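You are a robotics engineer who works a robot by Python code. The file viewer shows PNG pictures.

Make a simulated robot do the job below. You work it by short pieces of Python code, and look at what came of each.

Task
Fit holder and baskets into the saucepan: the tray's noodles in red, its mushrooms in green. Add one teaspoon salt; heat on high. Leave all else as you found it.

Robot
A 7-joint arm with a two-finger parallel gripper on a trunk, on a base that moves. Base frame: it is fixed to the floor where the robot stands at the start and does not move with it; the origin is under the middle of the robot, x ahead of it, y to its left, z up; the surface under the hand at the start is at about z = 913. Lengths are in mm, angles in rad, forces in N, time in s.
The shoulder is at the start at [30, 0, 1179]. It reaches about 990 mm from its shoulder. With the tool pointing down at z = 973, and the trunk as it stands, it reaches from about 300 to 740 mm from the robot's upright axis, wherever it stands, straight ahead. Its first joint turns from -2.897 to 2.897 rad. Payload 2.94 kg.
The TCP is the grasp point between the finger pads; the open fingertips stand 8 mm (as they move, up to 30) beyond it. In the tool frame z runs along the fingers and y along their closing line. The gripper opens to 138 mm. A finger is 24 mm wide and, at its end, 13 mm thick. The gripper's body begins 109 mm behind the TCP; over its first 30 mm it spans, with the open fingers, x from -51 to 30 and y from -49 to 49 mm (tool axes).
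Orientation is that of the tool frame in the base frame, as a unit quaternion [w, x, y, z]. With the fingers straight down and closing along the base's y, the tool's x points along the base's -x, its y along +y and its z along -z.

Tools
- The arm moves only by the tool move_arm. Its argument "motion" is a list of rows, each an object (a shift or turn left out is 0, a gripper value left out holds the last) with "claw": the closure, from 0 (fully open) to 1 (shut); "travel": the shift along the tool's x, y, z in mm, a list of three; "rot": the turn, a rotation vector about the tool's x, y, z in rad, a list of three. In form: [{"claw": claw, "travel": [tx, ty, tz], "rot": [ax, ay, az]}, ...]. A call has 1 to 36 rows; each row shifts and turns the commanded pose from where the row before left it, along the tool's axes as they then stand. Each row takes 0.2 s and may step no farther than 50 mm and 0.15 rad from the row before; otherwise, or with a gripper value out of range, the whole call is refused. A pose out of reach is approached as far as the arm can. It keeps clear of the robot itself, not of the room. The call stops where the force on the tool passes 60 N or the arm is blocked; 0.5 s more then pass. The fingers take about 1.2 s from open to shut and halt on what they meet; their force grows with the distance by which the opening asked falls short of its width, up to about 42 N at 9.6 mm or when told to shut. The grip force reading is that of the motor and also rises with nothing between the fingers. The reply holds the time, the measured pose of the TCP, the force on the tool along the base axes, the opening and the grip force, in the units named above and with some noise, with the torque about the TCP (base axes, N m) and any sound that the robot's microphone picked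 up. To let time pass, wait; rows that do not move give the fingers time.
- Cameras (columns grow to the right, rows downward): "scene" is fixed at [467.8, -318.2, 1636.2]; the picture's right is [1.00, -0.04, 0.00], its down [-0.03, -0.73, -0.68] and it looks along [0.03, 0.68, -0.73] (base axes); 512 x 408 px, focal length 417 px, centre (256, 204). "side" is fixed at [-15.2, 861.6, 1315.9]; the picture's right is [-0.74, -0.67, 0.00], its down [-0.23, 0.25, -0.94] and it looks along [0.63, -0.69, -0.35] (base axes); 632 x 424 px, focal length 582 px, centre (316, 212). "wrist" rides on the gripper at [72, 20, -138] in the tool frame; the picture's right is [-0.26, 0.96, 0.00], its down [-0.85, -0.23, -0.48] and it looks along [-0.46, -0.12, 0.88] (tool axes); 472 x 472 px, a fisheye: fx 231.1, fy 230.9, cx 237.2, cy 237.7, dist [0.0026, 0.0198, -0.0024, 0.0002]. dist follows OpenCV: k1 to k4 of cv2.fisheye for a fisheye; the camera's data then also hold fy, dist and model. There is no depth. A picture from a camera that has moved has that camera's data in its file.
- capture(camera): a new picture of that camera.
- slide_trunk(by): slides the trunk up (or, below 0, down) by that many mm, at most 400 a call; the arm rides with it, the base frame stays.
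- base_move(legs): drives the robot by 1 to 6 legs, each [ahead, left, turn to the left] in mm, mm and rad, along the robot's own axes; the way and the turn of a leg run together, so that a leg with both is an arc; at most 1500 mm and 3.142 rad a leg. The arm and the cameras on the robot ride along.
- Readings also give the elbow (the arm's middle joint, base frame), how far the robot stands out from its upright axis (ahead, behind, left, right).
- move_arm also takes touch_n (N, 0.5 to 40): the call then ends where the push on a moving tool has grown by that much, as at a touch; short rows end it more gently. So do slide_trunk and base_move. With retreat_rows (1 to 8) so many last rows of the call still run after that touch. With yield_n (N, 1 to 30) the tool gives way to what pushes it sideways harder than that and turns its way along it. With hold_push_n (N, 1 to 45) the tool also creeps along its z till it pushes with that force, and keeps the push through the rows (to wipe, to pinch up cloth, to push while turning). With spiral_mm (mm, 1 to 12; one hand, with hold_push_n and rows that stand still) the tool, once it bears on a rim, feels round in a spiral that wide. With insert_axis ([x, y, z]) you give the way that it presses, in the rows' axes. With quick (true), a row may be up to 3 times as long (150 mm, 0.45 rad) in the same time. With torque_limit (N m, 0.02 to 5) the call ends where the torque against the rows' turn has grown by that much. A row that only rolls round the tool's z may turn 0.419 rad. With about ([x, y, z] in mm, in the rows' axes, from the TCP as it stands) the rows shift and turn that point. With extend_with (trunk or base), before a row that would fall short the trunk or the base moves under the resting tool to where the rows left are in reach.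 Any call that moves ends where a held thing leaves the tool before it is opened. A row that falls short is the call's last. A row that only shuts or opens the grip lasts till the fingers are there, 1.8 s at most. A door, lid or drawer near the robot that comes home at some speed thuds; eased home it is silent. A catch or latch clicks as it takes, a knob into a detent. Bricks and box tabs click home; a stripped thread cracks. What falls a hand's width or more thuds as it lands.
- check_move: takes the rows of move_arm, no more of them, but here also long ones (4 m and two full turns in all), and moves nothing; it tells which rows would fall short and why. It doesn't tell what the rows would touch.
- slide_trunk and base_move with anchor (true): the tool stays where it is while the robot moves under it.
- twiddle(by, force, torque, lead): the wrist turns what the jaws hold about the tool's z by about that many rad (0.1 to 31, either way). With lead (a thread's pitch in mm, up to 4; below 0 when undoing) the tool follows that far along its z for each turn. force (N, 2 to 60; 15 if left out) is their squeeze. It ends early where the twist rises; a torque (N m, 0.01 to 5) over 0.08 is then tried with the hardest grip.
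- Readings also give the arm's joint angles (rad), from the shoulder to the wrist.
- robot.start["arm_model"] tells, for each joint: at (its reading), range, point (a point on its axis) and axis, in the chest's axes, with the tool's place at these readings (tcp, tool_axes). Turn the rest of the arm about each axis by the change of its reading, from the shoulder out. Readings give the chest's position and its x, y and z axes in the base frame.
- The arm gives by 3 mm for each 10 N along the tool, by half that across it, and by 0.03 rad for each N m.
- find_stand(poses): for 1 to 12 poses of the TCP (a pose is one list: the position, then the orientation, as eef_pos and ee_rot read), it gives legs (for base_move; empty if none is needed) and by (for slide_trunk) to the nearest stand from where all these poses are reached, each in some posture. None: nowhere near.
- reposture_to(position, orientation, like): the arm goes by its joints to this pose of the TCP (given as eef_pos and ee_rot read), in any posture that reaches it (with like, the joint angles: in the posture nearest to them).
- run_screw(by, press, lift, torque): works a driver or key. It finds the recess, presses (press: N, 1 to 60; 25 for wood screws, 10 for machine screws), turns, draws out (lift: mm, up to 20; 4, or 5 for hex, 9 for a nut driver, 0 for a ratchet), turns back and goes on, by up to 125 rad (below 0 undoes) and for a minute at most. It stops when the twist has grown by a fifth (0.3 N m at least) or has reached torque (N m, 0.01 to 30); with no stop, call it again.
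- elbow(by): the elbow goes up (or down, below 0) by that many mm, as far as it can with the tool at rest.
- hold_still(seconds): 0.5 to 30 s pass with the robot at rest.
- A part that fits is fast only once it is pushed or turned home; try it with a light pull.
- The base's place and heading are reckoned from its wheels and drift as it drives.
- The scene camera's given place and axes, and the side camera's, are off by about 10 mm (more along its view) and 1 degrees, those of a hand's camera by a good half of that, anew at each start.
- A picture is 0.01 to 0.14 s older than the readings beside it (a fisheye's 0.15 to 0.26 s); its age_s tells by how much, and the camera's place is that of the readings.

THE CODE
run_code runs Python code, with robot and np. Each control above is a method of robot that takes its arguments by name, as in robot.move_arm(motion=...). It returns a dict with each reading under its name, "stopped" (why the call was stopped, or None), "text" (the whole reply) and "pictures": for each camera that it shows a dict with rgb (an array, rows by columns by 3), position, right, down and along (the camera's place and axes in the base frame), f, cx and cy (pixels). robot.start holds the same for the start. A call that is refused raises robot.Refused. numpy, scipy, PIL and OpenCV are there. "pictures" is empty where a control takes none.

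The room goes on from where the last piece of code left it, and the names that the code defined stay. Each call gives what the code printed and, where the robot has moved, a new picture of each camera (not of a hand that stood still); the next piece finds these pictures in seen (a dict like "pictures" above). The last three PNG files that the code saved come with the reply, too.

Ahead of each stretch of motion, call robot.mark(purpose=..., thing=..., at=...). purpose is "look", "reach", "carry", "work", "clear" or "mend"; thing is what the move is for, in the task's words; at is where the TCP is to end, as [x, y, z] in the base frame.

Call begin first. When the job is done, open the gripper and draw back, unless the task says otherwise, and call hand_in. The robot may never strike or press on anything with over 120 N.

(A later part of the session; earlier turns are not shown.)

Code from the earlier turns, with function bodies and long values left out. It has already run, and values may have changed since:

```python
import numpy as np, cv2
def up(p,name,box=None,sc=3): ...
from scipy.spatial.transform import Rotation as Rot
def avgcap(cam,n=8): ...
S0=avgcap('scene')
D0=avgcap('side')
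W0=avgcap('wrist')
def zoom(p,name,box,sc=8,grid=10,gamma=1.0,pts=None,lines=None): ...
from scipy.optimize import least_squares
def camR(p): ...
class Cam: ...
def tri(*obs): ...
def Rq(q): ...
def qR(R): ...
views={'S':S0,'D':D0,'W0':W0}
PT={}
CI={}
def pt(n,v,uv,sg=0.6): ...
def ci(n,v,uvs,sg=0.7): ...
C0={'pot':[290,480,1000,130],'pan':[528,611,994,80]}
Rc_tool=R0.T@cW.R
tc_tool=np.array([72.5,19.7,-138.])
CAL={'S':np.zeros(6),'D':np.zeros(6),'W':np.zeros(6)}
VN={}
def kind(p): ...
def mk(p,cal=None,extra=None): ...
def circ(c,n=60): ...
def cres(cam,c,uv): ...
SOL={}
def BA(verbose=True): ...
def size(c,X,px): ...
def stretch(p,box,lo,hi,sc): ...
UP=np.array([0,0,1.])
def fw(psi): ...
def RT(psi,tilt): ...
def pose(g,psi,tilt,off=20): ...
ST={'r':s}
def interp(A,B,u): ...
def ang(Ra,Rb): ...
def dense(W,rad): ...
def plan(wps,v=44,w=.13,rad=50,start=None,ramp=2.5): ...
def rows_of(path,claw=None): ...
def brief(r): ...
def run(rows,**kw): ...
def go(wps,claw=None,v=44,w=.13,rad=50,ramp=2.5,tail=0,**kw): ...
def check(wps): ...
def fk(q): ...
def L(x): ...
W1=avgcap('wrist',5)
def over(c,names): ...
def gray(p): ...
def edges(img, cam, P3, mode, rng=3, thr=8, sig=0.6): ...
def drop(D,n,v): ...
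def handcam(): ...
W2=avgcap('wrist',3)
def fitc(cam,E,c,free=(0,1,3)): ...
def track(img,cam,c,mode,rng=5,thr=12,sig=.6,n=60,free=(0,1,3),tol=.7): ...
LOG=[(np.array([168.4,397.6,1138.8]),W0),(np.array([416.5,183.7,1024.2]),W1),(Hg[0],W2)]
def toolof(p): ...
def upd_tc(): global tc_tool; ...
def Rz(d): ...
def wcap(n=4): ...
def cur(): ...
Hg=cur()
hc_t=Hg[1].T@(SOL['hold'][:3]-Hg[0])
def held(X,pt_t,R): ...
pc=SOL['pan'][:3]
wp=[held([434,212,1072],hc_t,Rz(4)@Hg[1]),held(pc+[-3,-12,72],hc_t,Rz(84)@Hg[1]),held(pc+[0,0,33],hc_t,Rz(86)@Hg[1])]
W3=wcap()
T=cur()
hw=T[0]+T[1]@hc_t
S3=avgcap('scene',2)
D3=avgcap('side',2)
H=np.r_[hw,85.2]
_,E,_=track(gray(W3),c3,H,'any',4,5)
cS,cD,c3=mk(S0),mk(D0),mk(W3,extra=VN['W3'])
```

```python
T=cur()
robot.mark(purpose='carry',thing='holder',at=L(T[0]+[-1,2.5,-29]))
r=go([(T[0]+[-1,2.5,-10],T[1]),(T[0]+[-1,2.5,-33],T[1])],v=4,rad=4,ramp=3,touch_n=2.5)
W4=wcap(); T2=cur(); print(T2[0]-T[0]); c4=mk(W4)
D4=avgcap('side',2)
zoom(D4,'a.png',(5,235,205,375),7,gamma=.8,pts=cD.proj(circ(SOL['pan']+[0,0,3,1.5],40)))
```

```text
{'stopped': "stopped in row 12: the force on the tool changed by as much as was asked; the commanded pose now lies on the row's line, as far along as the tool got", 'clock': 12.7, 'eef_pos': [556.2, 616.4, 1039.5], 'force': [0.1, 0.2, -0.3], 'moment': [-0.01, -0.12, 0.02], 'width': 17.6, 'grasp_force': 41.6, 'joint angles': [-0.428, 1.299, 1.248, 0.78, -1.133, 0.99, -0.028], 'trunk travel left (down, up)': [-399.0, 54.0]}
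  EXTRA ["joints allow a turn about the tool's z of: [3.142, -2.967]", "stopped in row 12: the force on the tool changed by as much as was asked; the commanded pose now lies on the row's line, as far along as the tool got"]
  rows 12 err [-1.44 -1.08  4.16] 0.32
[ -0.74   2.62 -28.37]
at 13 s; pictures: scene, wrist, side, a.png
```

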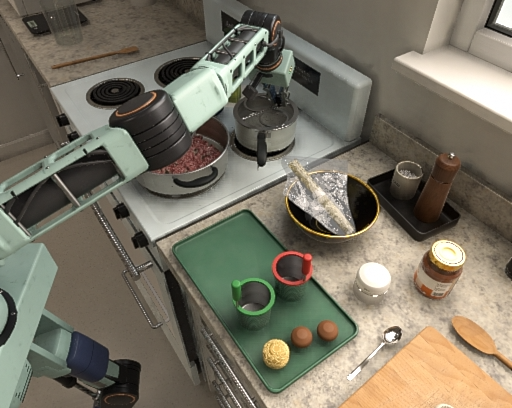

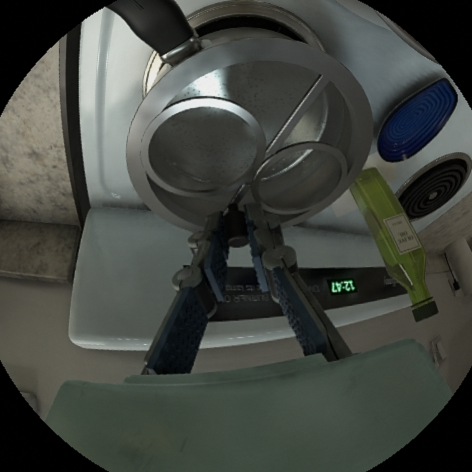

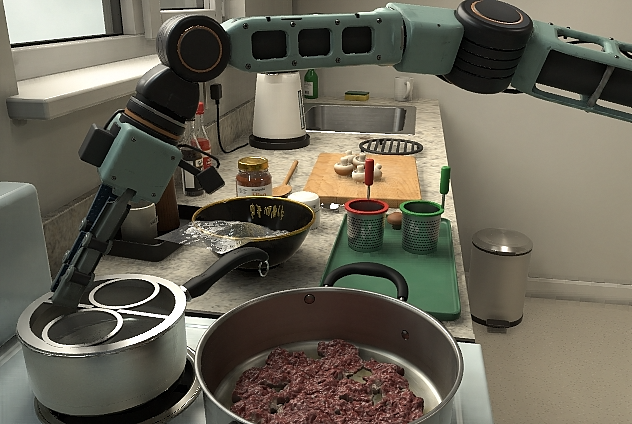

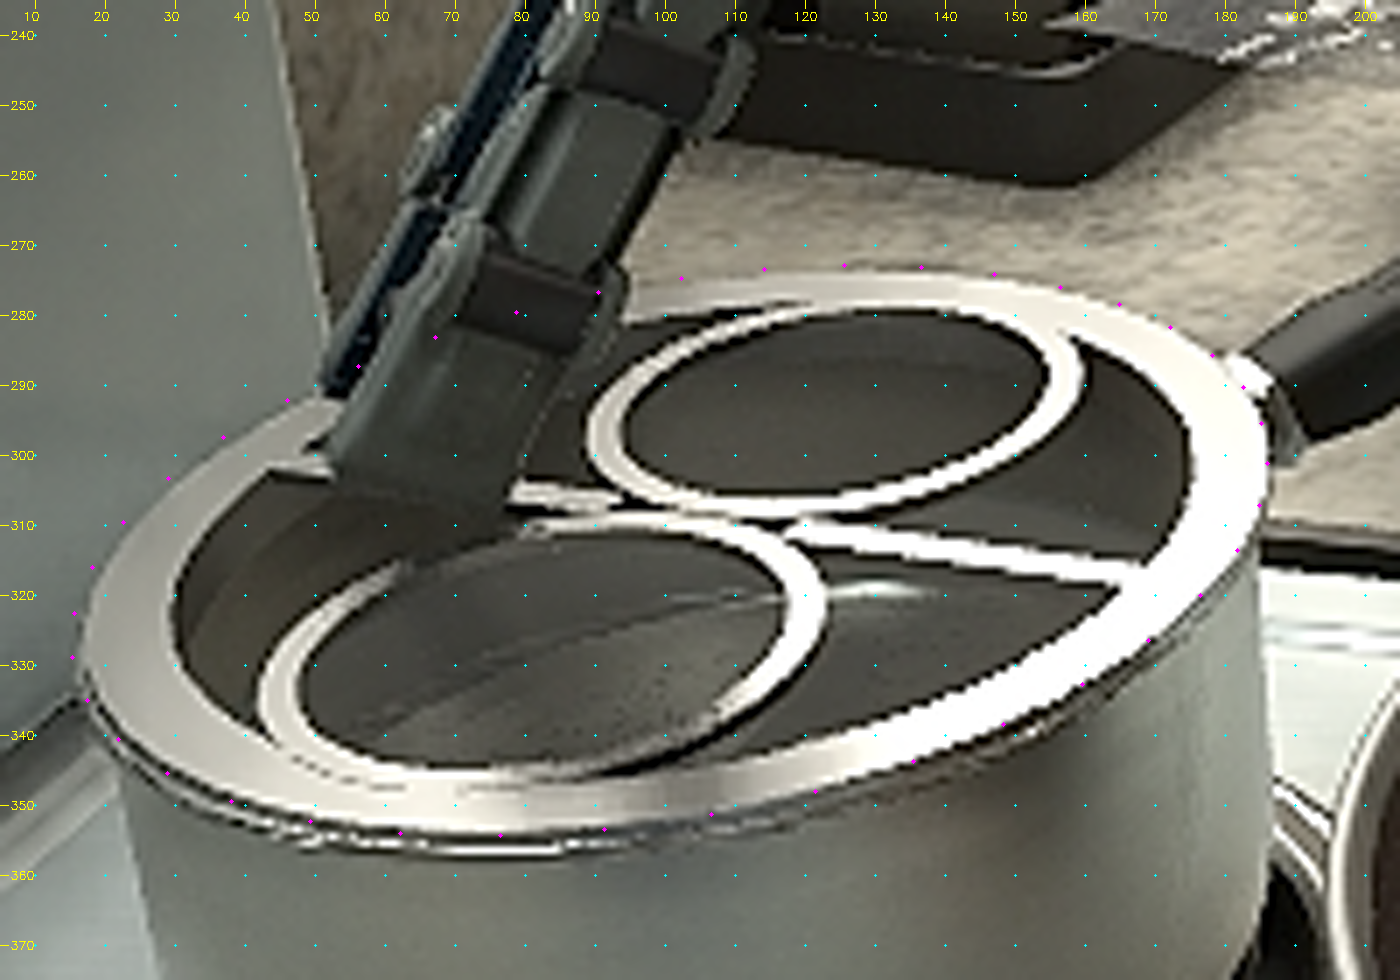

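```python
T=cur()
RH=SOL['redtop']-[0,0,20]
Gp=pose(RH,-20,35,15)
back=(T[0]-45*T[1][:,2]+[0,0,35],T[1])
robot.mark(purpose='clear',thing='holder',at=L(back[0]))
r=run([{'claw':0.68}])
robot.mark(purpose='reach',thing='red basket',at=L(Gp[0]))
r=go([back,(Gp[0]-75*Gp[1][:,2]+[0,0,5],Gp[1]),Gp],rad=[35,35],tail=1)
W5=wcap(); c5=mk(W5); T=cur(); print(T[1].T@(RH-T[0]))
zoom(W5,'a.png',(40,0,440,380),3.5,grid=20,gamma=.8,pts=np.vstack([over(c5,['redtop','redc','greenc','greentop','saltc','mill']),c5.proj(circ(np.r_[SOL['redc'],37.3],30))]))
```

```text
{'stopped': None, 'clock': 13.4, 'eef_pos': [556.1, 616.5, 1039.6], 'force': [0.0, 0.4, -0.1], 'moment': [-0.01, 0.0, -0.01], 'width': 44.7, 'grasp_force': 0.0, 'joint angles': [-0.428, 1.299, 1.248, 0.78, -1.133, 0.99, -0.028], 'trunk travel left (down, up)': [-399.0, 54.0]}
  EXTRA ['mean force: [-0.1, -0.05, -0.18]', "joints allow a turn about the tool's z of: [3.142, -2.967]"]
{'stopped': None, 'clock': 17.4, 'eef_pos': [563.9, 93.4, 1054.4], 'force': [0.0, 0.5, 0.2], 'moment': [-0.01, 0.02, -0.02], 'width': 44.7, 'grasp_force': 0.0, 'joint angles': [0.38, 0.48, 0.895, 2.053, -1.358, 0.77, 1.761], 'trunk travel left (down, up)': [-399.0, 54.0]}
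  EXTRA ["joints allow a turn about the tool's z of: [1.222, -4.712]"]
  rows 18 err [ 4.1  -0.85 -0.17] 0.49
[ 3.93 -1.06 12.12]
at 17 s; pictures: scene, wrist, side, a.png
```

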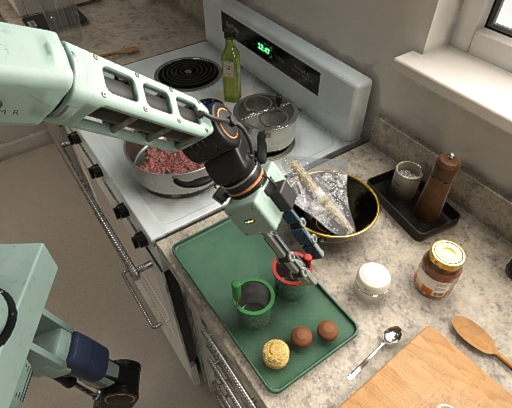

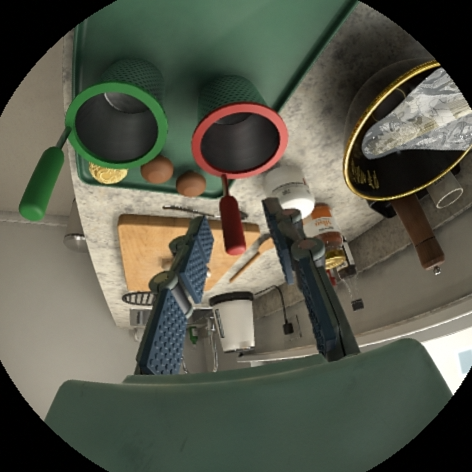

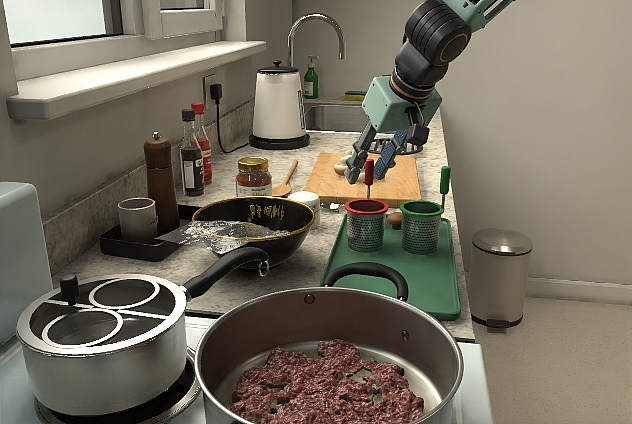

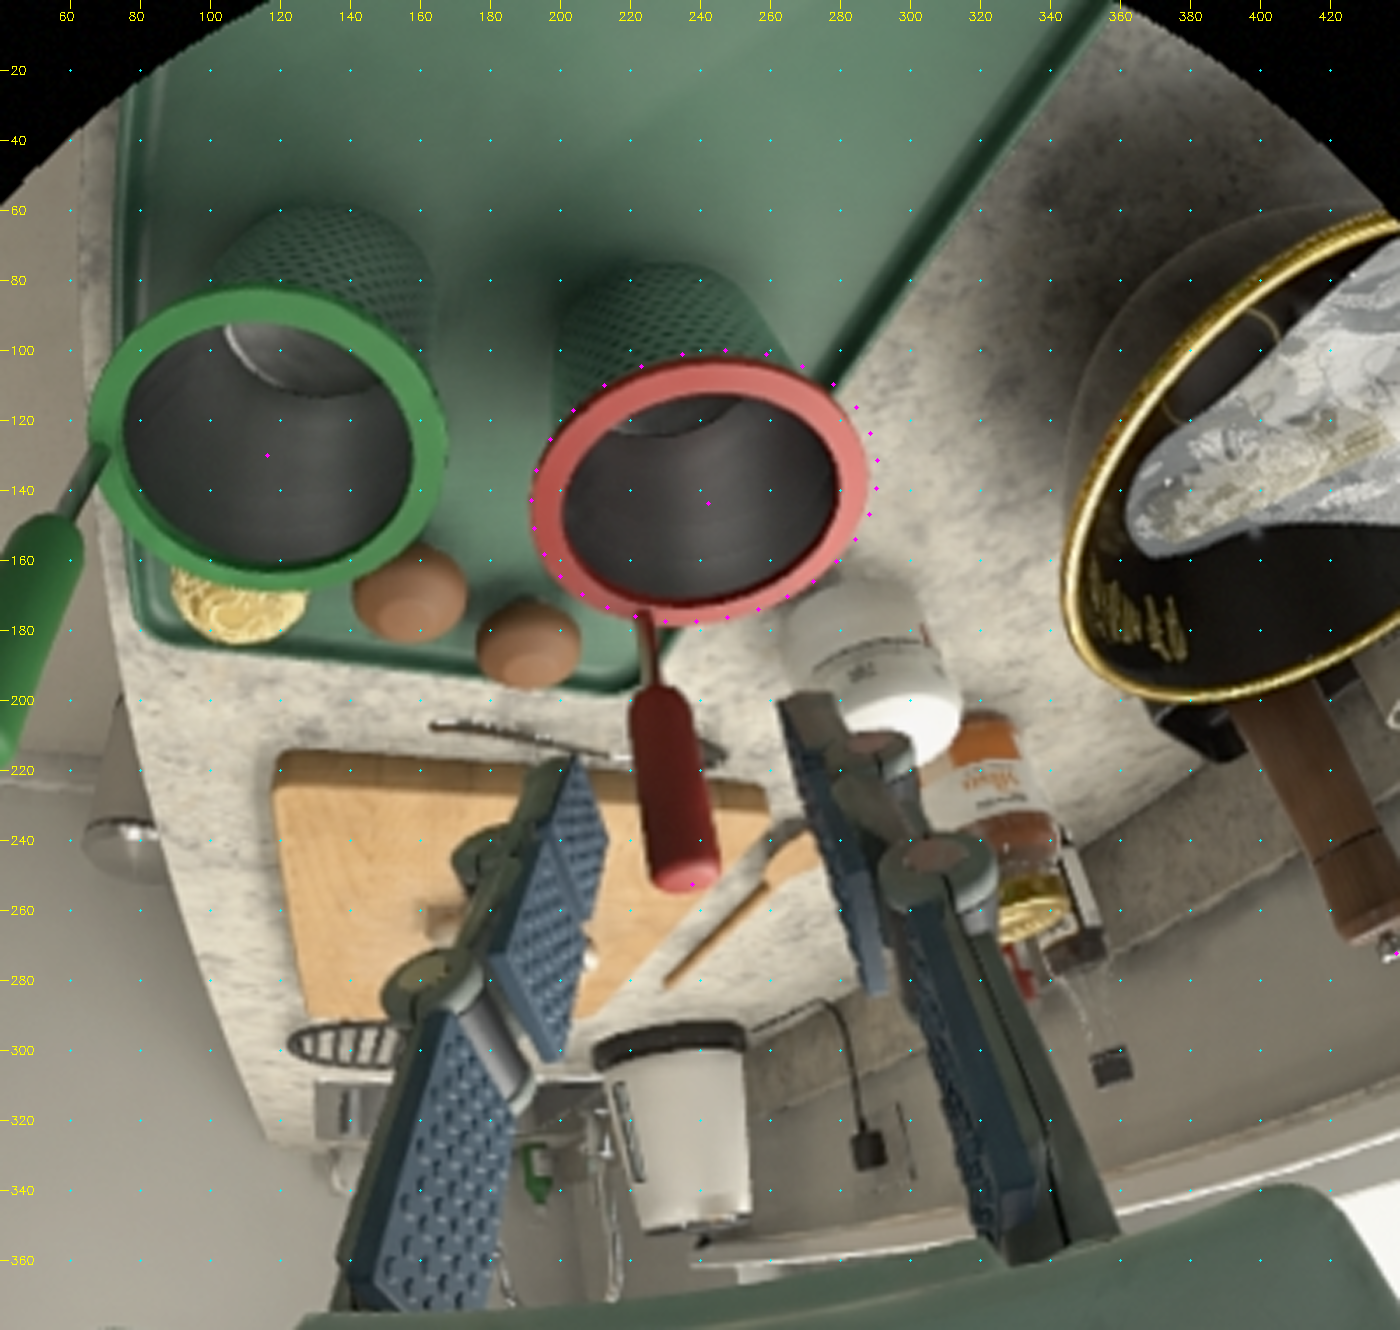

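```python
S5=avgcap('scene',2);D5=avgcap('side',2)
def red(p): a=p['f32']; return a[...,0]-.5*(a[...,1]+a[...,2])
def grn(p): a=p['f32']; return a[...,1]-.5*(a[...,0]+a[...,2])
views['W5']=W5
for nm,fn in(('red',red),('green',grn)):
    cc=SOL[nm+'c']
    for v,p,cam,rg in(('W5',W5,c5,4),('S',S0,cS,2)):
        a,Ea,sa=track(fn(p),cam,np.r_[cc,37.],'fall',rg,4); b,Eb,sb=track(fn(p),cam,np.r_[cc,29.3],'rise',rg,4)
        print(nm,v,a,len(Ea),round(sa,2),b,len(Eb),round(sb,2))
        drop(PT,nm+'c',v); pt(nm+'c',v,cam.proj((a+b)[:3]/2),.3)
pt('redtop','W5',(236,250),.5);pt('mill','W5',(437.2,270.5),.8)
BA(False); cS,cD,c5=mk(S0),mk(D0),mk(W5,extra=VN['W5'])
print(CAL['W'][:3],np.degrees(CAL['W'][3:]),VN['W5'])
for n in('redc','redtop','greenc','greentop','pan','hov'): print(n,SOL[n],[ (v,mk(views[v],extra=VN.get(v)).proj(SOL[n])-uv) for v,uv,_ in PT.get(n,[])])
T=cur(); print('handle in tool',T[1].T@(SOL['redtop']-[0,0,20]-T[0]))
HA=np.array([543,569.5,1006.5,33.3]);HB=np.array([505.3,637.7,1006.5,33.3])
zoom(D5,'a.png',(5,235,205,375),7,gamma=.8,pts=np.vstack([cD.proj(circ(x,30)) for x in(HA,HB,SOL['pan'])]))
zoom(W5,'b.png',(10,50,300,260),5,pts=np.vstack([c5.proj(circ(np.r_[SOL[n][:2],z,rr],30)) for n in('redc','greenc') for z,rr in((989,37),(916,30))]+[c5.proj(SOL['greentop'])]))
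zoom(W5,'c.png',(380,130,472,290),8,gamma=.7,pts=c5.proj(circ(np.r_[SOL['saltc'],30],30)))
```

```text
red W5 [549.47 118.57 990.16  36.83] 58 0.27 [549.84 118.43 990.16  30.05] 51 0.13
red S [549.52 120.89 990.16  37.83] 55 0.26 [549.63 120.79 990.16  29.54] 58 0.18
green W5 [477.7   62.25 990.26  36.81] 53 0.25 [477.67  61.89 990.26  30.24] 49 0.15
green S [476.77  64.3  990.26  37.54] 51 0.15 [476.83  64.2  990.26  29.48] 49 0.13
[0.56 1.08 1.52] [0.24 0.08 0.21] [ 0.38  0.11 -0.34 -0.    0.    0.  ]
redc [549.9  118.95 990.05] [('D', array([-0.35,  0.15])), ('W0', array([-0.13, -0.14])), ('W1', array([-0.08,  1.04])), ('W2', array([0.16, 1.43])), ('W5', array([ 0.06, -0.14])), ('S', array([-0.03,  0.19]))]
redtop [ 567.77   90.74 1060.88] [('S', array([-0.44, -0.09])), ('D', array([0.41, 0.48])), ('W1', array([ 0.11, -0.82])), ('W5', array([0.13, 0.62]))]
greenc [477.59  62.39 990.21] [('D', array([-0.01,  0.25])), ('W0', array([-0.18,  0.05])), ('W5', array([ 0.  , -0.09])), ('S', array([0.15, 0.16]))]
greentop [ 450.5    42.71 1060.96] [('S', array([0.22, 0.04])), ('D', array([0.14, 0.59]))]
pan [ 523.89  603.73 1003.65   83.69] []
hov [ 524.78  600.42 1034.92   84.41] []
handle in tool [ 4.66 -1.63 13.33]
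at 17 s; pictures: a.png, b.png, c.png
```

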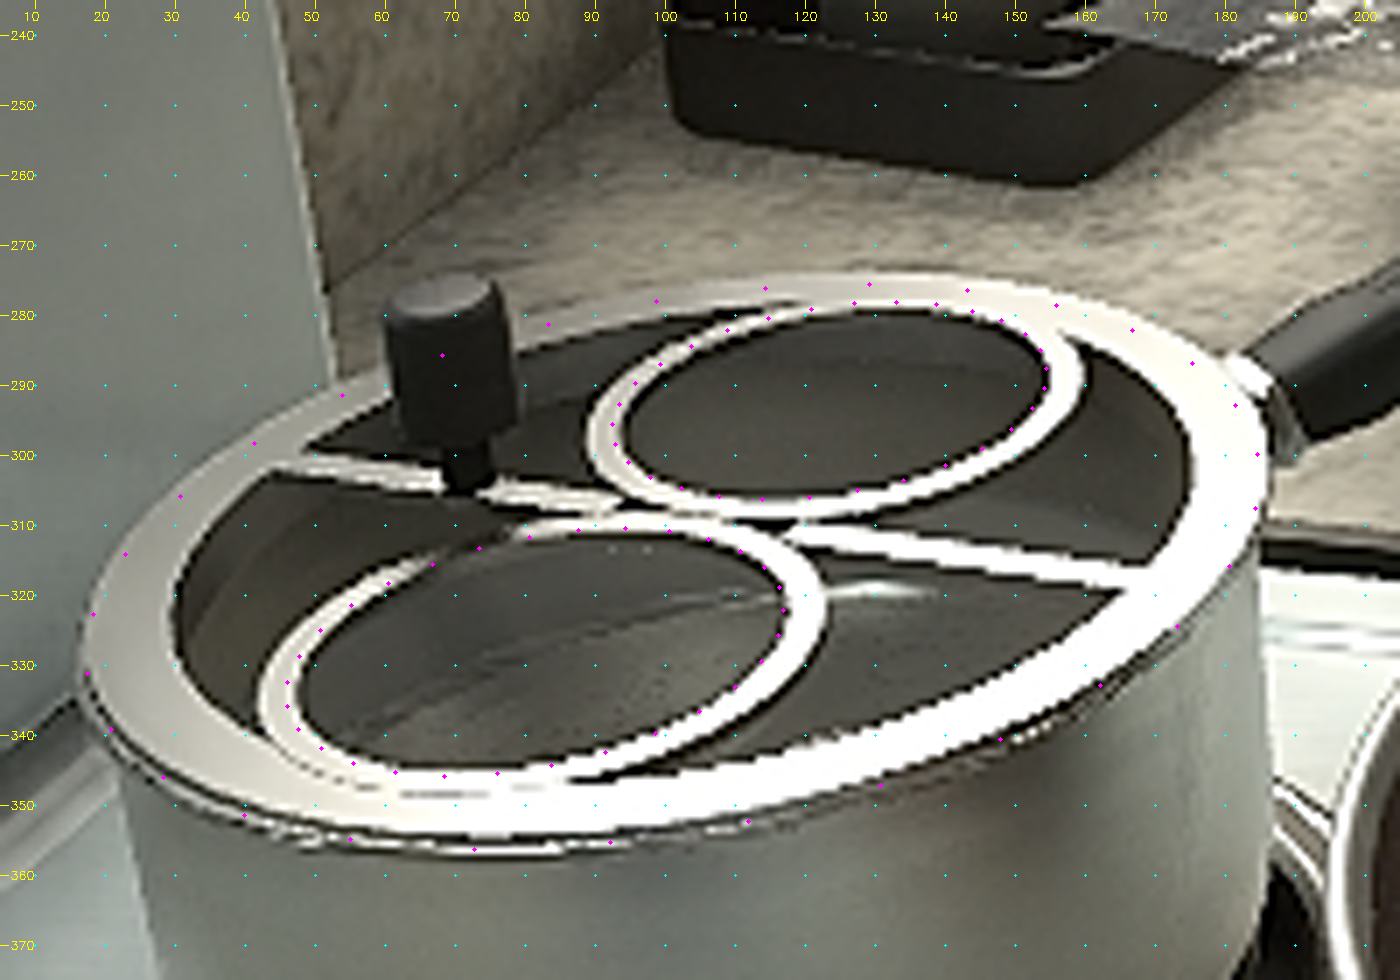

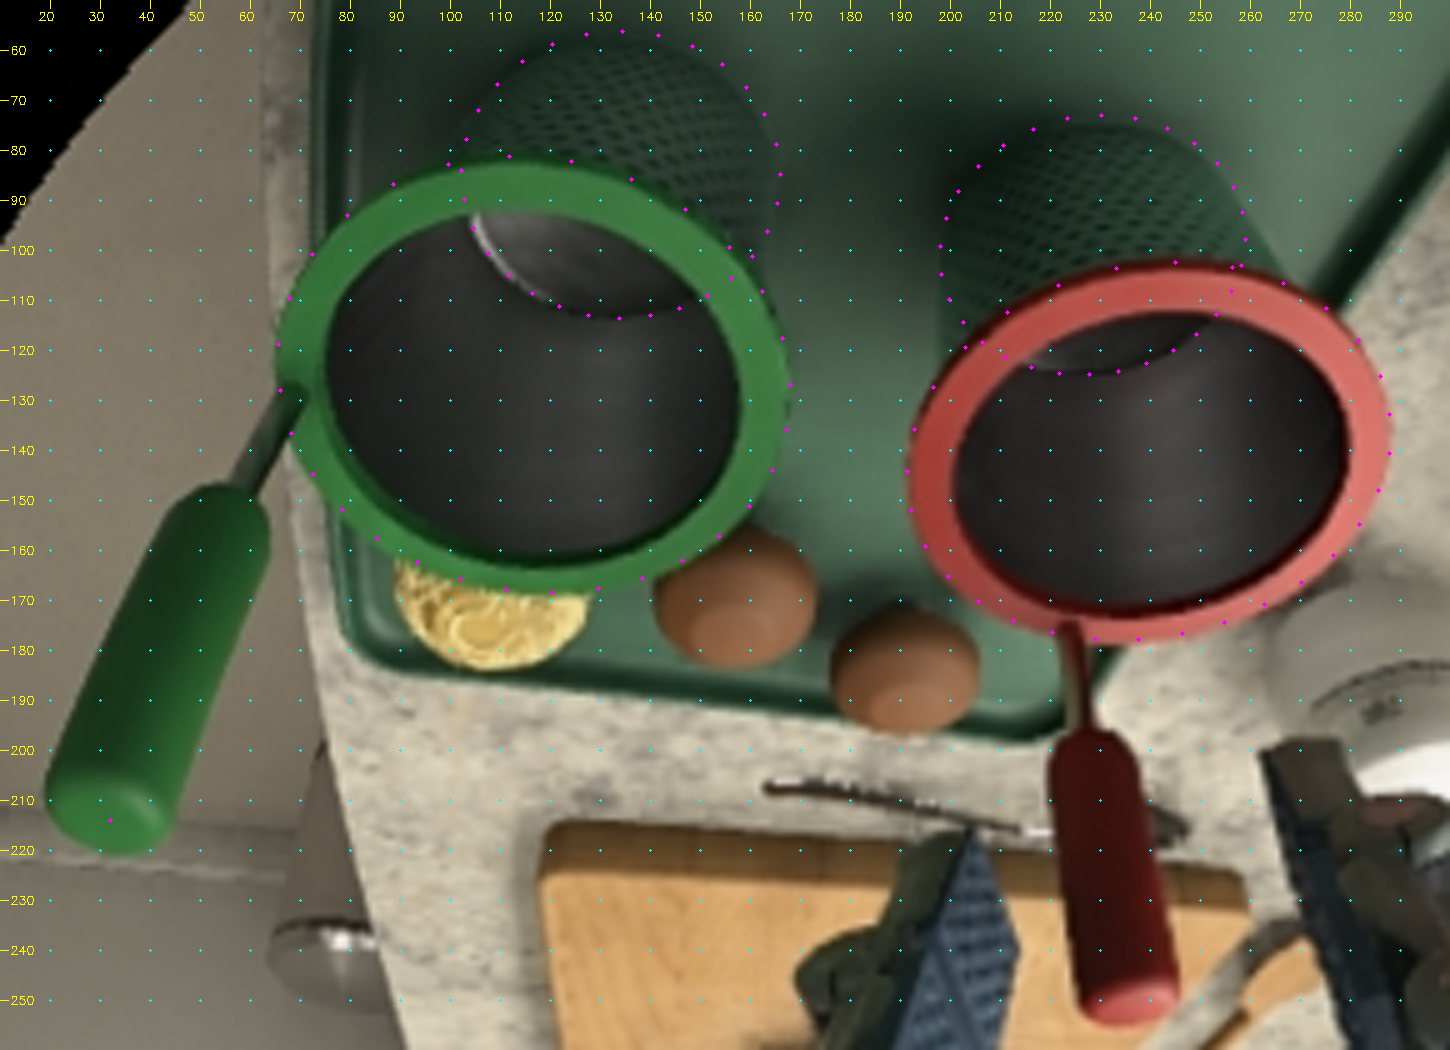

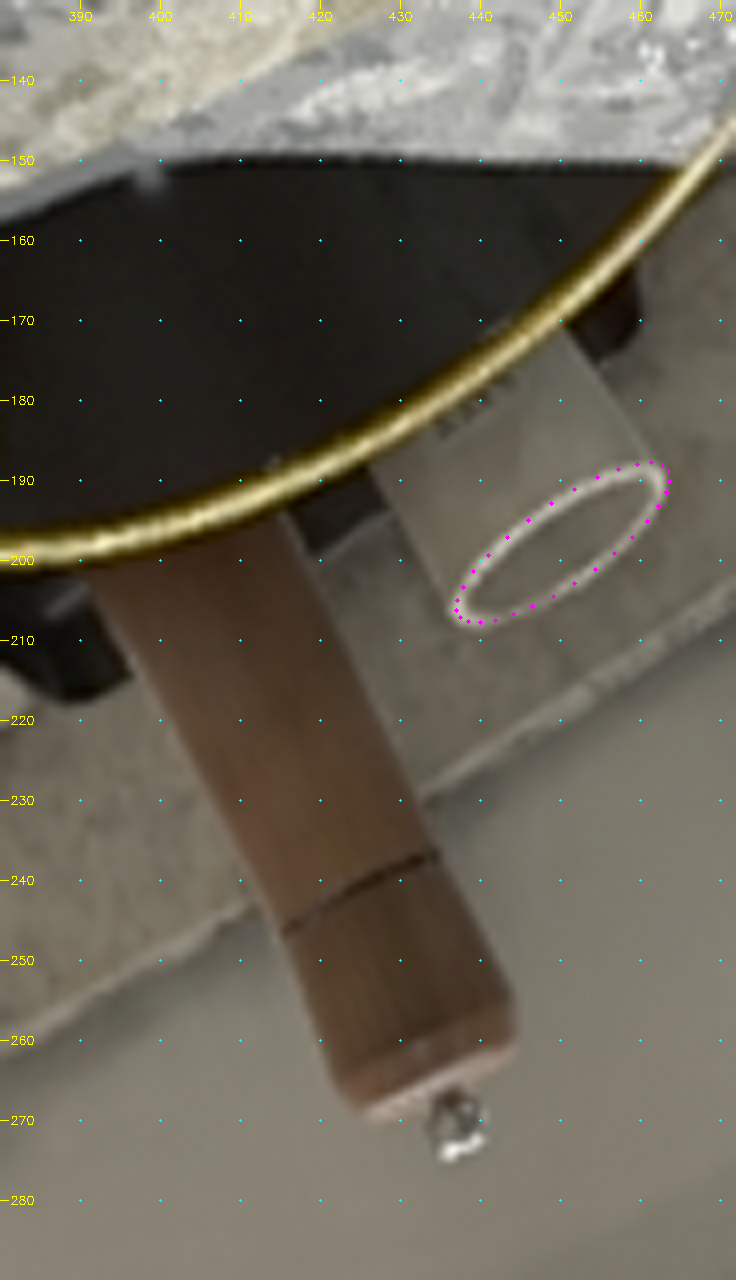

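```python
CMD=[cur()]
def integ(P,rows):
    p,R=P
    for r in rows:
        p=p+R@np.array(r.get('travel',[0,0,0]),float); R=R@Rot.from_rotvec(r.get('rot',[0,0,0])).as_matrix()
    return p,R
HIST=[]
def run(rows,**kw):
    for i in range(0,len(rows),36):
        r=robot.move_arm(motion=rows[i:i+36],**kw); ST['r']=r
        if r['stopped']: break
    brief(r)
    if r['stopped']:
        import re
        m=re.search(r'row (\d+)',r['stopped']); k=i+int(m.group(1)) if m else len(rows)
        CMD[0]=(np.array(r['eef_pos'],float),integ(CMD[0],rows[:k])[1])
    else: CMD[0]=integ(CMD[0],rows)
    HIST.append((rows,r,CMD[0])); return r
def go(wps,claw=None,v=44,w=.13,rad=50,ramp=2.5,tail=0,pre=[],post=[],**kw):
    CMD[0]=(cur()[0],CMD[0][1])
    p=plan(wps,v,w,rad,start=CMD[0],ramp=ramp); r=run(pre+rows_of(p,claw)+[{'travel':[0,0,0]}]*tail+post,**kw)
    c=cur(); print('  rows',len(p)-1,'err',c[0]-wps[-1][0],np.degrees(Rot.from_matrix(c[1]@wps[-1][1].T).as_rotvec())); return r
r=run([{'travel':[0,-2,0],'claw':.75},{'claw':1.0}])
W6=wcap(); c6=mk(W6,extra=VN['W5']); T=cur()
def basket(p,cam,fn,c,free=(0,1)):
    a,Ea,sa=track(fn(p),cam,np.r_[c,36.83],'fall',5,4,free=free); b,Eb,sb=track(fn(p),cam,np.r_[a[:3],30.1],'rise',3,4,free=free)
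    print('  ',a,len(Ea),round(sa,2),b,len(Eb),round(sb,2)); return (a+b)[:3]/2
rc=basket(W6,c6,red,SOL['redc']); print(rc)
for nm,h in(('A',HA),('B',HB)):
    print(nm,track(gray(D5),cD,h,'rise',3,8)[::2],track(gray(D5),cD,h+[0,0,0,5],'fall',3,8)[::2],track(gray(W4),mk(W4),h,'any',3,3)[::2],track(gray(S5),cS,h+[0,0,0,2.6],'ridge',2,3)[::2])
```

```text
{'stopped': None, 'clock': 18.2, 'eef_pos': [563.4, 92.4, 1054.0], 'force': [0.1, 0.3, 0.0], 'moment': [0.04, 0.0, -0.03], 'width': 14.9, 'grasp_force': 42.3, 'joint angles': [0.386, 0.475, 0.894, 2.059, -1.36, 0.763, 1.765], 'trunk travel left (down, up)': [-399.0, 54.0]}
  EXTRA ["joints allow a turn about the tool's z of: [1.222, -4.712]"]
   [549.41 120.02 990.05  36.83] 26 0.29 [550.48 119.79 990.05  30.1 ] 32 0.3
[549.94 119.91 990.05]
A (array([ 541.09,  569.68, 1006.5 ,   32.78]), np.float64(0.13564460388525193)) (array([ 540.97,  569.65, 1006.5 ,   37.86]), np.float64(0.19507974578438603)) (array([ 543.23,  570.82, 1006.5 ,   33.25]), np.float64(0.12140308778680883)) (array([ 541.83,  572.67, 1006.5 ,   36.52]), np.float64(0.36548743161462893))
B (array([ 504.72,  636.86, 1006.5 ,   32.86]), np.float64(0.15409342173153434)) (array([ 504.65,  636.64, 1006.5 ,   37.8 ]), np.float64(0.3102154787552544)) (array([ 506.02,  638.42, 1006.5 ,   33.32]), np.float64(0.1655419129963068)) (array([ 505.63,  634.52, 1006.5 ,   35.41]), np.float64(0.2819979534725015))
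at 18 s; pictures: scene, wrist, side
```

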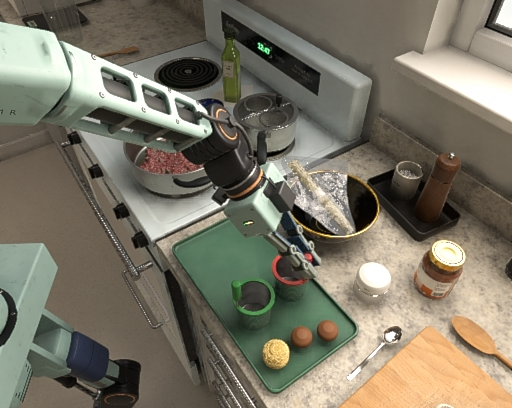

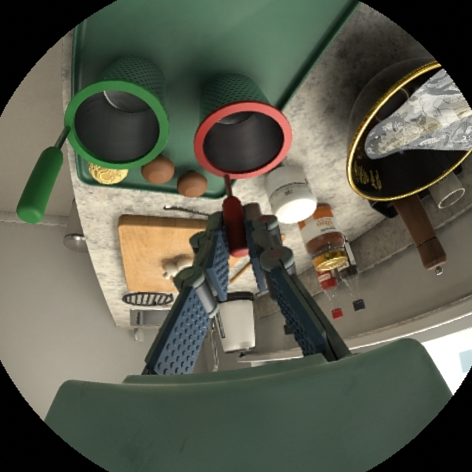

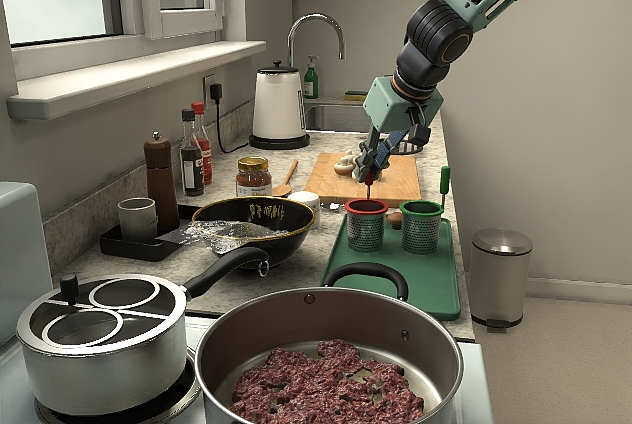

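```python
Tg=cur(); rc_t=Tg[1].T@(rc-Tg[0]); ax_t=Tg[1].T@UP
HA=np.array([542.3,570.3,1006.5,33.3]);HB=np.array([505.4,637.6,1006.5,33.3])
wp=[held([545,135,1128],rc_t,Rz(4)@Tg[1]),held([541,555,1128],rc_t,Rz(80)@Tg[1]),held([HA[0],HA[1],1093],rc_t,Rz(82)@Tg[1])]
check(wp)
robot.mark(purpose='carry',thing='red basket',at=L(wp[-1][0]-[0,0,83]))
r=go(wp,rad=[55,28],tail=1)
W7=wcap(); c7=mk(W7); T=cur(); S7=avgcap('scene',2);D7=avgcap('side',2)
def bmodel(T,c_t,a_t,n=30):
    c=T[0]+T[1]@c_t; a=T[1]@a_t; return c,a,np.vstack([circ(np.r_[c,37],n),circ(np.r_[c-75*a,31.3],n)])
c,a,M=bmodel(T,rc_t,ax_t); print(c,a*75,T[0]-wp[-1][0])
M=np.vstack([M,circ(HA,30)])
zoom(D7,'a.png',(40,130,200,330),6,gamma=.8,pts=cD.proj(M))
zoom(W7,'b.png',(160,40,320,200),7,gamma=.8,pts=c7.proj(M))
zoom(S7,'c.png',(235,60,305,135),12,gamma=.8,pts=cS.proj(M))
```

```text
every row is in reach
{'stopped': None, 'clock': 22.1, 'eef_pos': [570.7, 581.1, 1160.8], 'force': [-0.4, 0.7, -0.4], 'moment': [0.01, 0.0, -0.01], 'width': 14.9, 'grasp_force': 42.1, 'joint angles': [-0.342, 1.094, 1.244, 0.853, -1.045, 1.044, 0.061], 'trunk travel left (down, up)': [-399.0, 54.0]}
  EXTRA ["joints allow a turn about the tool's z of: [3.142, -3.142]"]
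  rows 17 err [-1.58  1.24  2.91] [ 0.27 -0.26 -0.05]
[ 540.33  572.98 1095.92] [-0.31 -0.25 75.  ] [-2.24  2.47  3.07]
at 22 s; pictures: scene, wrist, side, a.png, b.png, c.png
```

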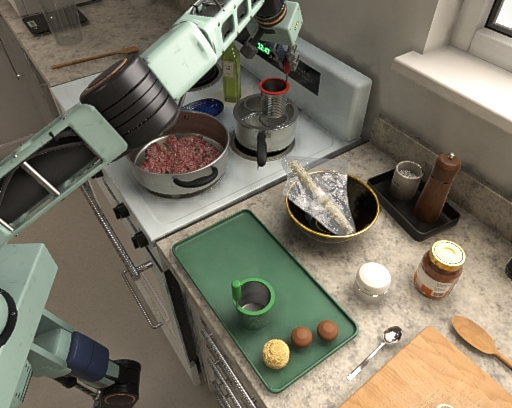

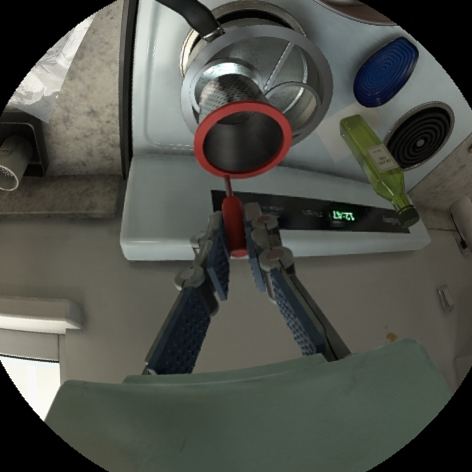

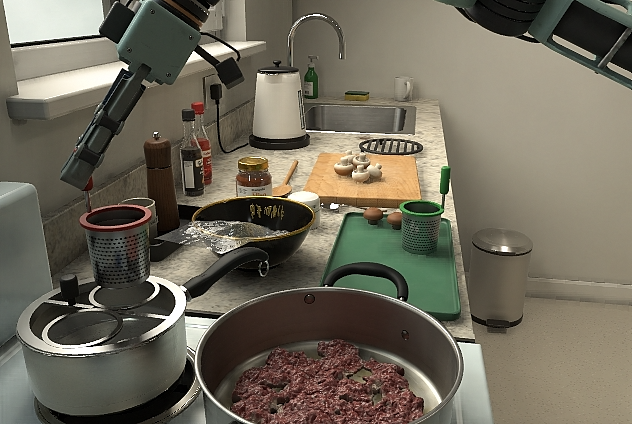

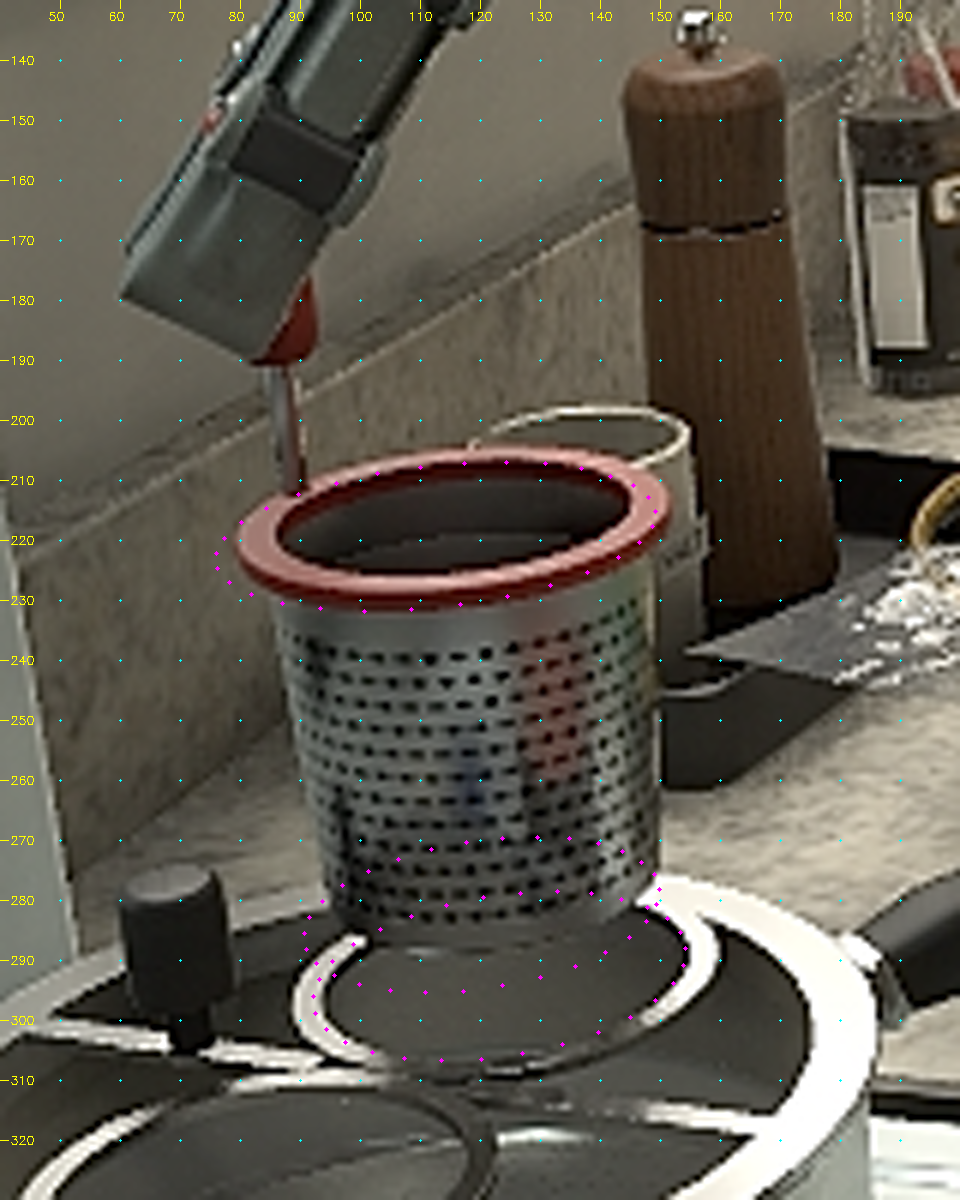

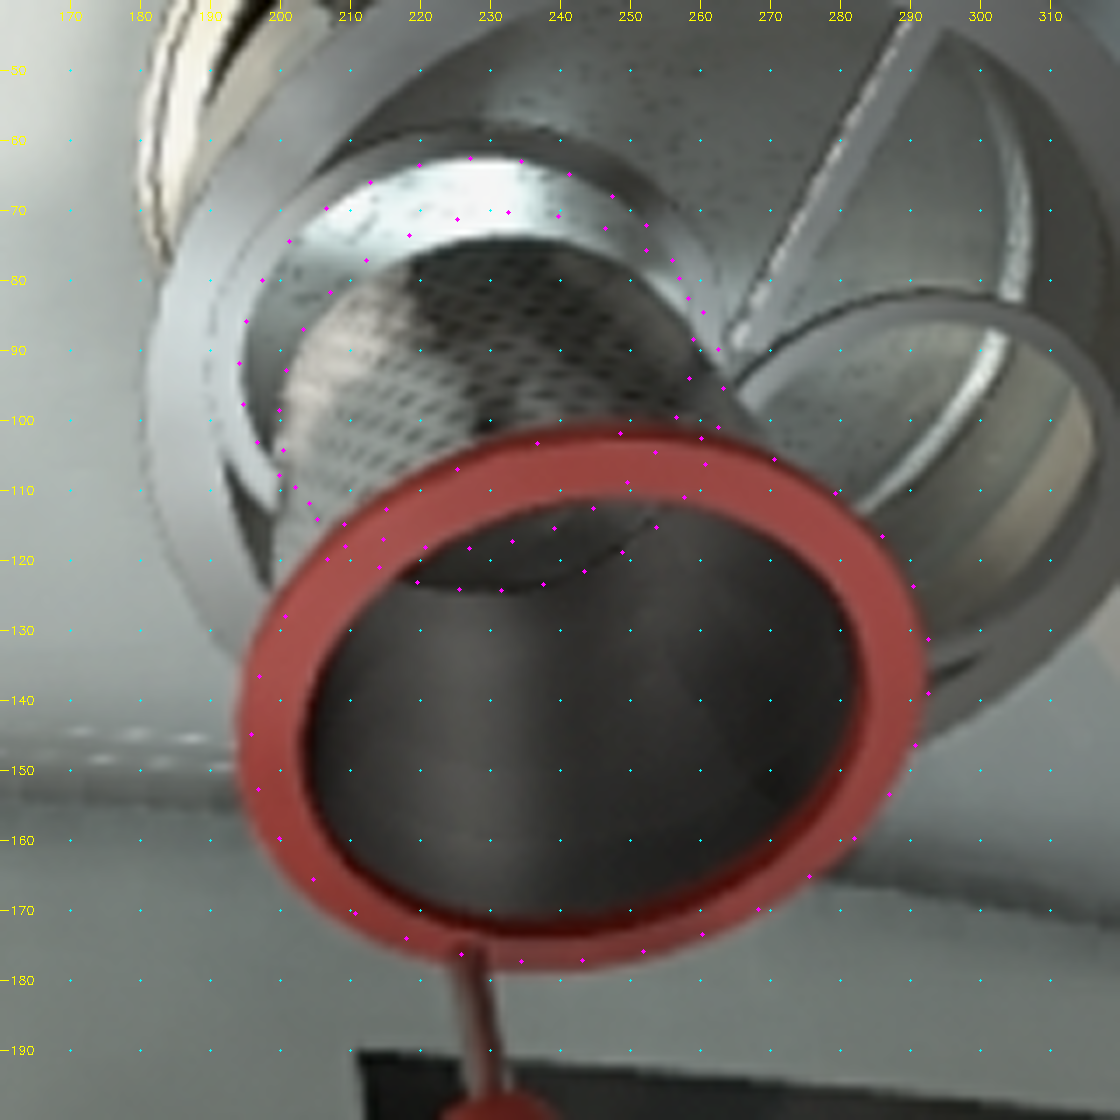

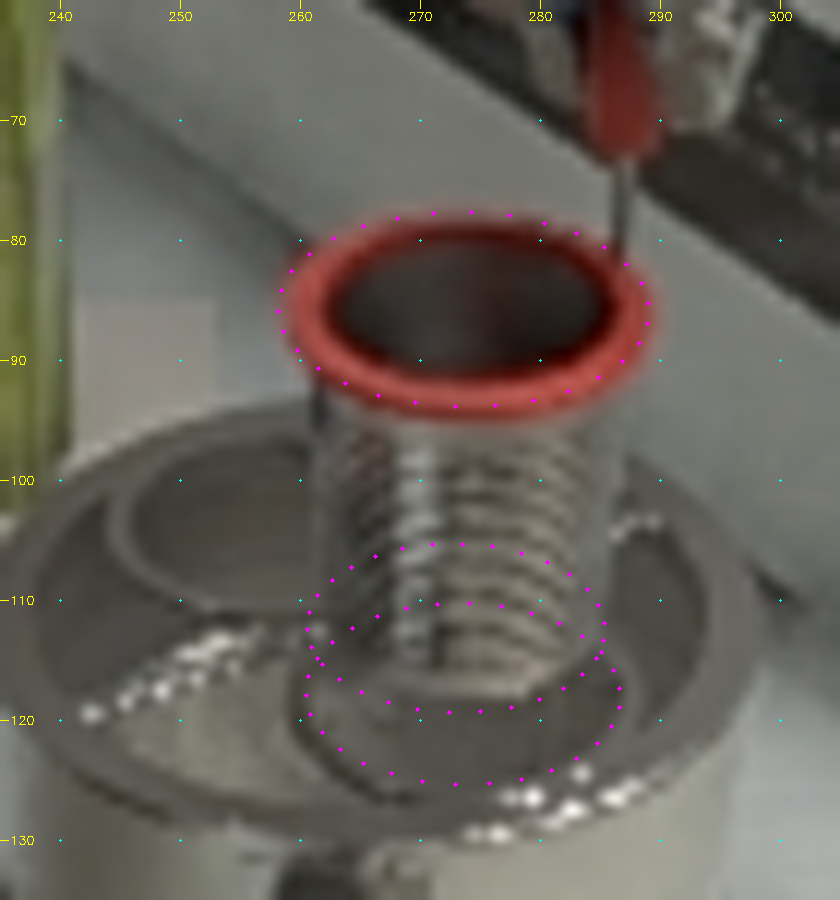

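```python
def R_(p): return p['f32'][...,0]
def G_(p): return p['f32'][...,1]
def multi(obs,c,free=(0,1,2,3)):
    c=np.array(c,float); free=list(free)
    def f(x): d=c.copy(); d[free]=x; return np.concatenate([cres(cam,d,E) for cam,E in obs])
    o=least_squares(f,c[free],loss='soft_l1',f_scale=.5); c[free]=o.x; return c,round(o.fun.std(),2)
ci0=np.r_[c+[0,-2,2],30]
aW,EW,sd=track(R_(W7),c7,ci0,'rise',3,5);print(aW,len(EW),sd)
aD,ED,sd=track(R_(D7),cD,ci0,'rise',3,10);print(aD,len(ED),sd)
aS,ES,sd=track(R_(S7),cS,ci0,'rise',2,8);print(aS,len(ES),sd)
print('rim',multi([(c7,EW),(cD,ED),(cS,ES)],ci0))
bW,FW,sd=track(gray(W7),c7,HA,'any',2,4);print(bW,len(FW),sd)
bD,FD,sd=track(gray(D5),cD,HA,'rise',3,8)
b4,F4,sd=track(gray(W4),mk(W4),HA,'any',3,3)
print('ring',multi([(c7,FW),(cD,FD),(mk(W4),F4)],HA))
views['W7']=W7;views['W4']=W4
C0['rb']=ci0;C0['A']=HA;C0['B']=HB
ci('rb','W7',EW[::2]);ci('rb','D',ED[::2]);ci('rb','S',ES[::3]);ci('A','D',FD[::2]);ci('A','W4',F4[::2])
ci('B','D',track(gray(D5),cD,HB,'rise',3,8)[1][::2]);ci('B','W4',track(gray(W4),mk(W4),HB,'any',3,3)[1][::2]);ci('B','W7',track(gray(W7),c7,HB,'any',2,4)[1][::2])
pt('greentop','W5',(32,213.8))
BA(False); cS,cD=mk(S0),mk(D0)
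print(CAL['W'][:3],np.degrees(CAL['W'][3:]),{k:v[:3] for k,v in VN.items()})
for n in('rb','A','B','pan','greenc','greentop'): print(n,SOL[n])
zoom(W7,'a.png',(0,90,100,230),9,gamma=.6,pts=c7.proj(circ(np.r_[SOL['saltc'],29],30)))
```

```text
[ 541.23  571.97 1097.92   30.72] 60 0.18345972813628375
[ 540.78  569.12 1097.92   29.99] 60 0.15231867913194505
[ 541.62  570.36 1097.92   29.1 ] 58 0.23441348972268414
rim (array([ 540.74,  571.05, 1098.6 ,   30.37]), np.float64(0.64))
[ 542.39  570.83 1006.5    33.39] 37 0.2631350453033208
ring (array([ 542.74,  570.53, 1006.72,   33.16]), np.float64(0.7))
[0.57 0.86 1.56] [0.18 0.1  0.24] {'W0': array([ 0.21, -0.09, -0.23]), 'W1': array([-0.14, -0.06, -0.78]), 'W2': array([0.12, 0.4 , 1.46]), 'W3': array([-0.22,  0.23,  0.17]), 'W5': array([ 0.4 ,  0.28, -0.39]), 'W7': array([-0.34, -0.51,  0.08]), 'W4': array([ 0.18, -0.51, -0.04])}
rb [ 540.56  570.3  1099.     30.22]
A [ 542.27  570.21 1006.84   32.96]
B [ 505.44  637.5  1006.82   33.05]
pan [ 524.25  604.43 1004.1    83.88]
greenc [477.77  62.47 990.3 ]
greentop [ 450.57   42.91 1060.98]
at 22 s; pictures: a.png
```

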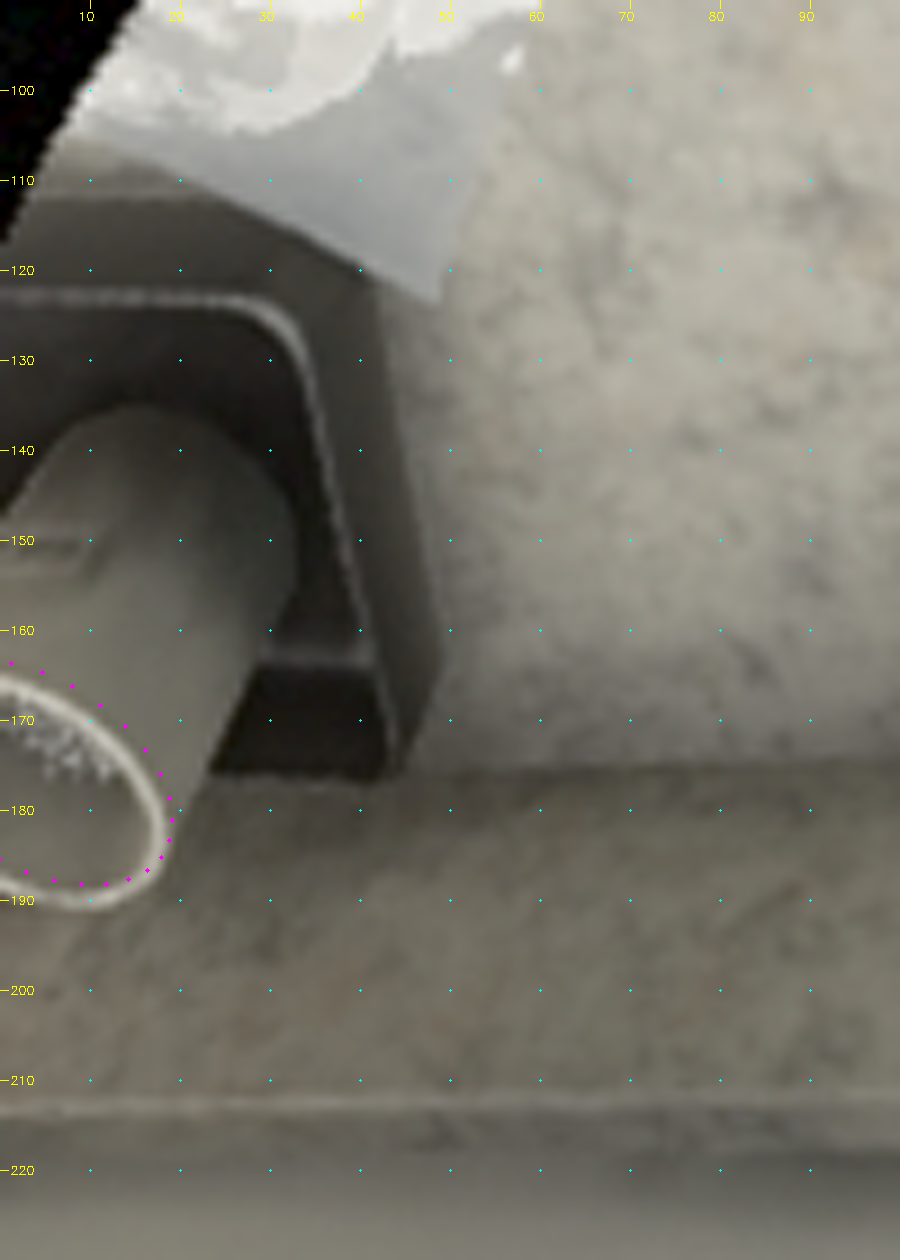

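```python
def blend(u=.5):
    T=cur(); print('  cmd-meas rot',np.degrees(Rot.from_matrix(T[1]@CMD[0][1].T).as_rotvec()),'pos',T[0]-CMD[0][0]); CMD[0]=interp(CMD[0],T,u)
blend()
T=cur()
r=go([(T[0]+[1.4,-.2,-12],CMD[0][1]),(T[0]+[1.4,-.2,-91],CMD[0][1])],v=5,rad=4,ramp=2,touch_n=2.5)
W8=wcap(); T2=cur(); print(T2[0]-T[0]); c8=mk(W8)
D8=avgcap('side',2)
zoom(D8,'a.png',(5,205,205,375),7,gamma=.8)
```

```text
cmd-meas rot [ 0.19 -0.24 -0.  ] pos [-2.24  2.47  3.07]
{'stopped': "stopped in row 21: the force on the tool changed by as much as was asked; the commanded pose now lies on the row's line, as far along as the tool got", 'clock': 27.0, 'eef_pos': [571.3, 579.3, 1071.6], 'force': [-0.2, -0.7, 0.7], 'moment': [0.02, 0.01, -0.01], 'width': 14.9, 'grasp_force': 41.8, 'joint angles': [-0.283, 1.175, 1.19, 1.019, -1.122, 0.873, 0.148], 'trunk travel left (down, up)': [-400.0, 53.0]}
  EXTRA ["joints allow a turn about the tool's z of: [3.665, -3.142]", "stopped in row 21: the force on the tool changed by as much as was asked; the commanded pose now lies on the row's line, as far along as the tool got"]
  rows 21 err [-0.14 -2.83  1.64] [0.1  0.12 0.06]
[  1.73  -2.72 -88.92]
at 27 s; pictures: scene, wrist, side, a.png
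```

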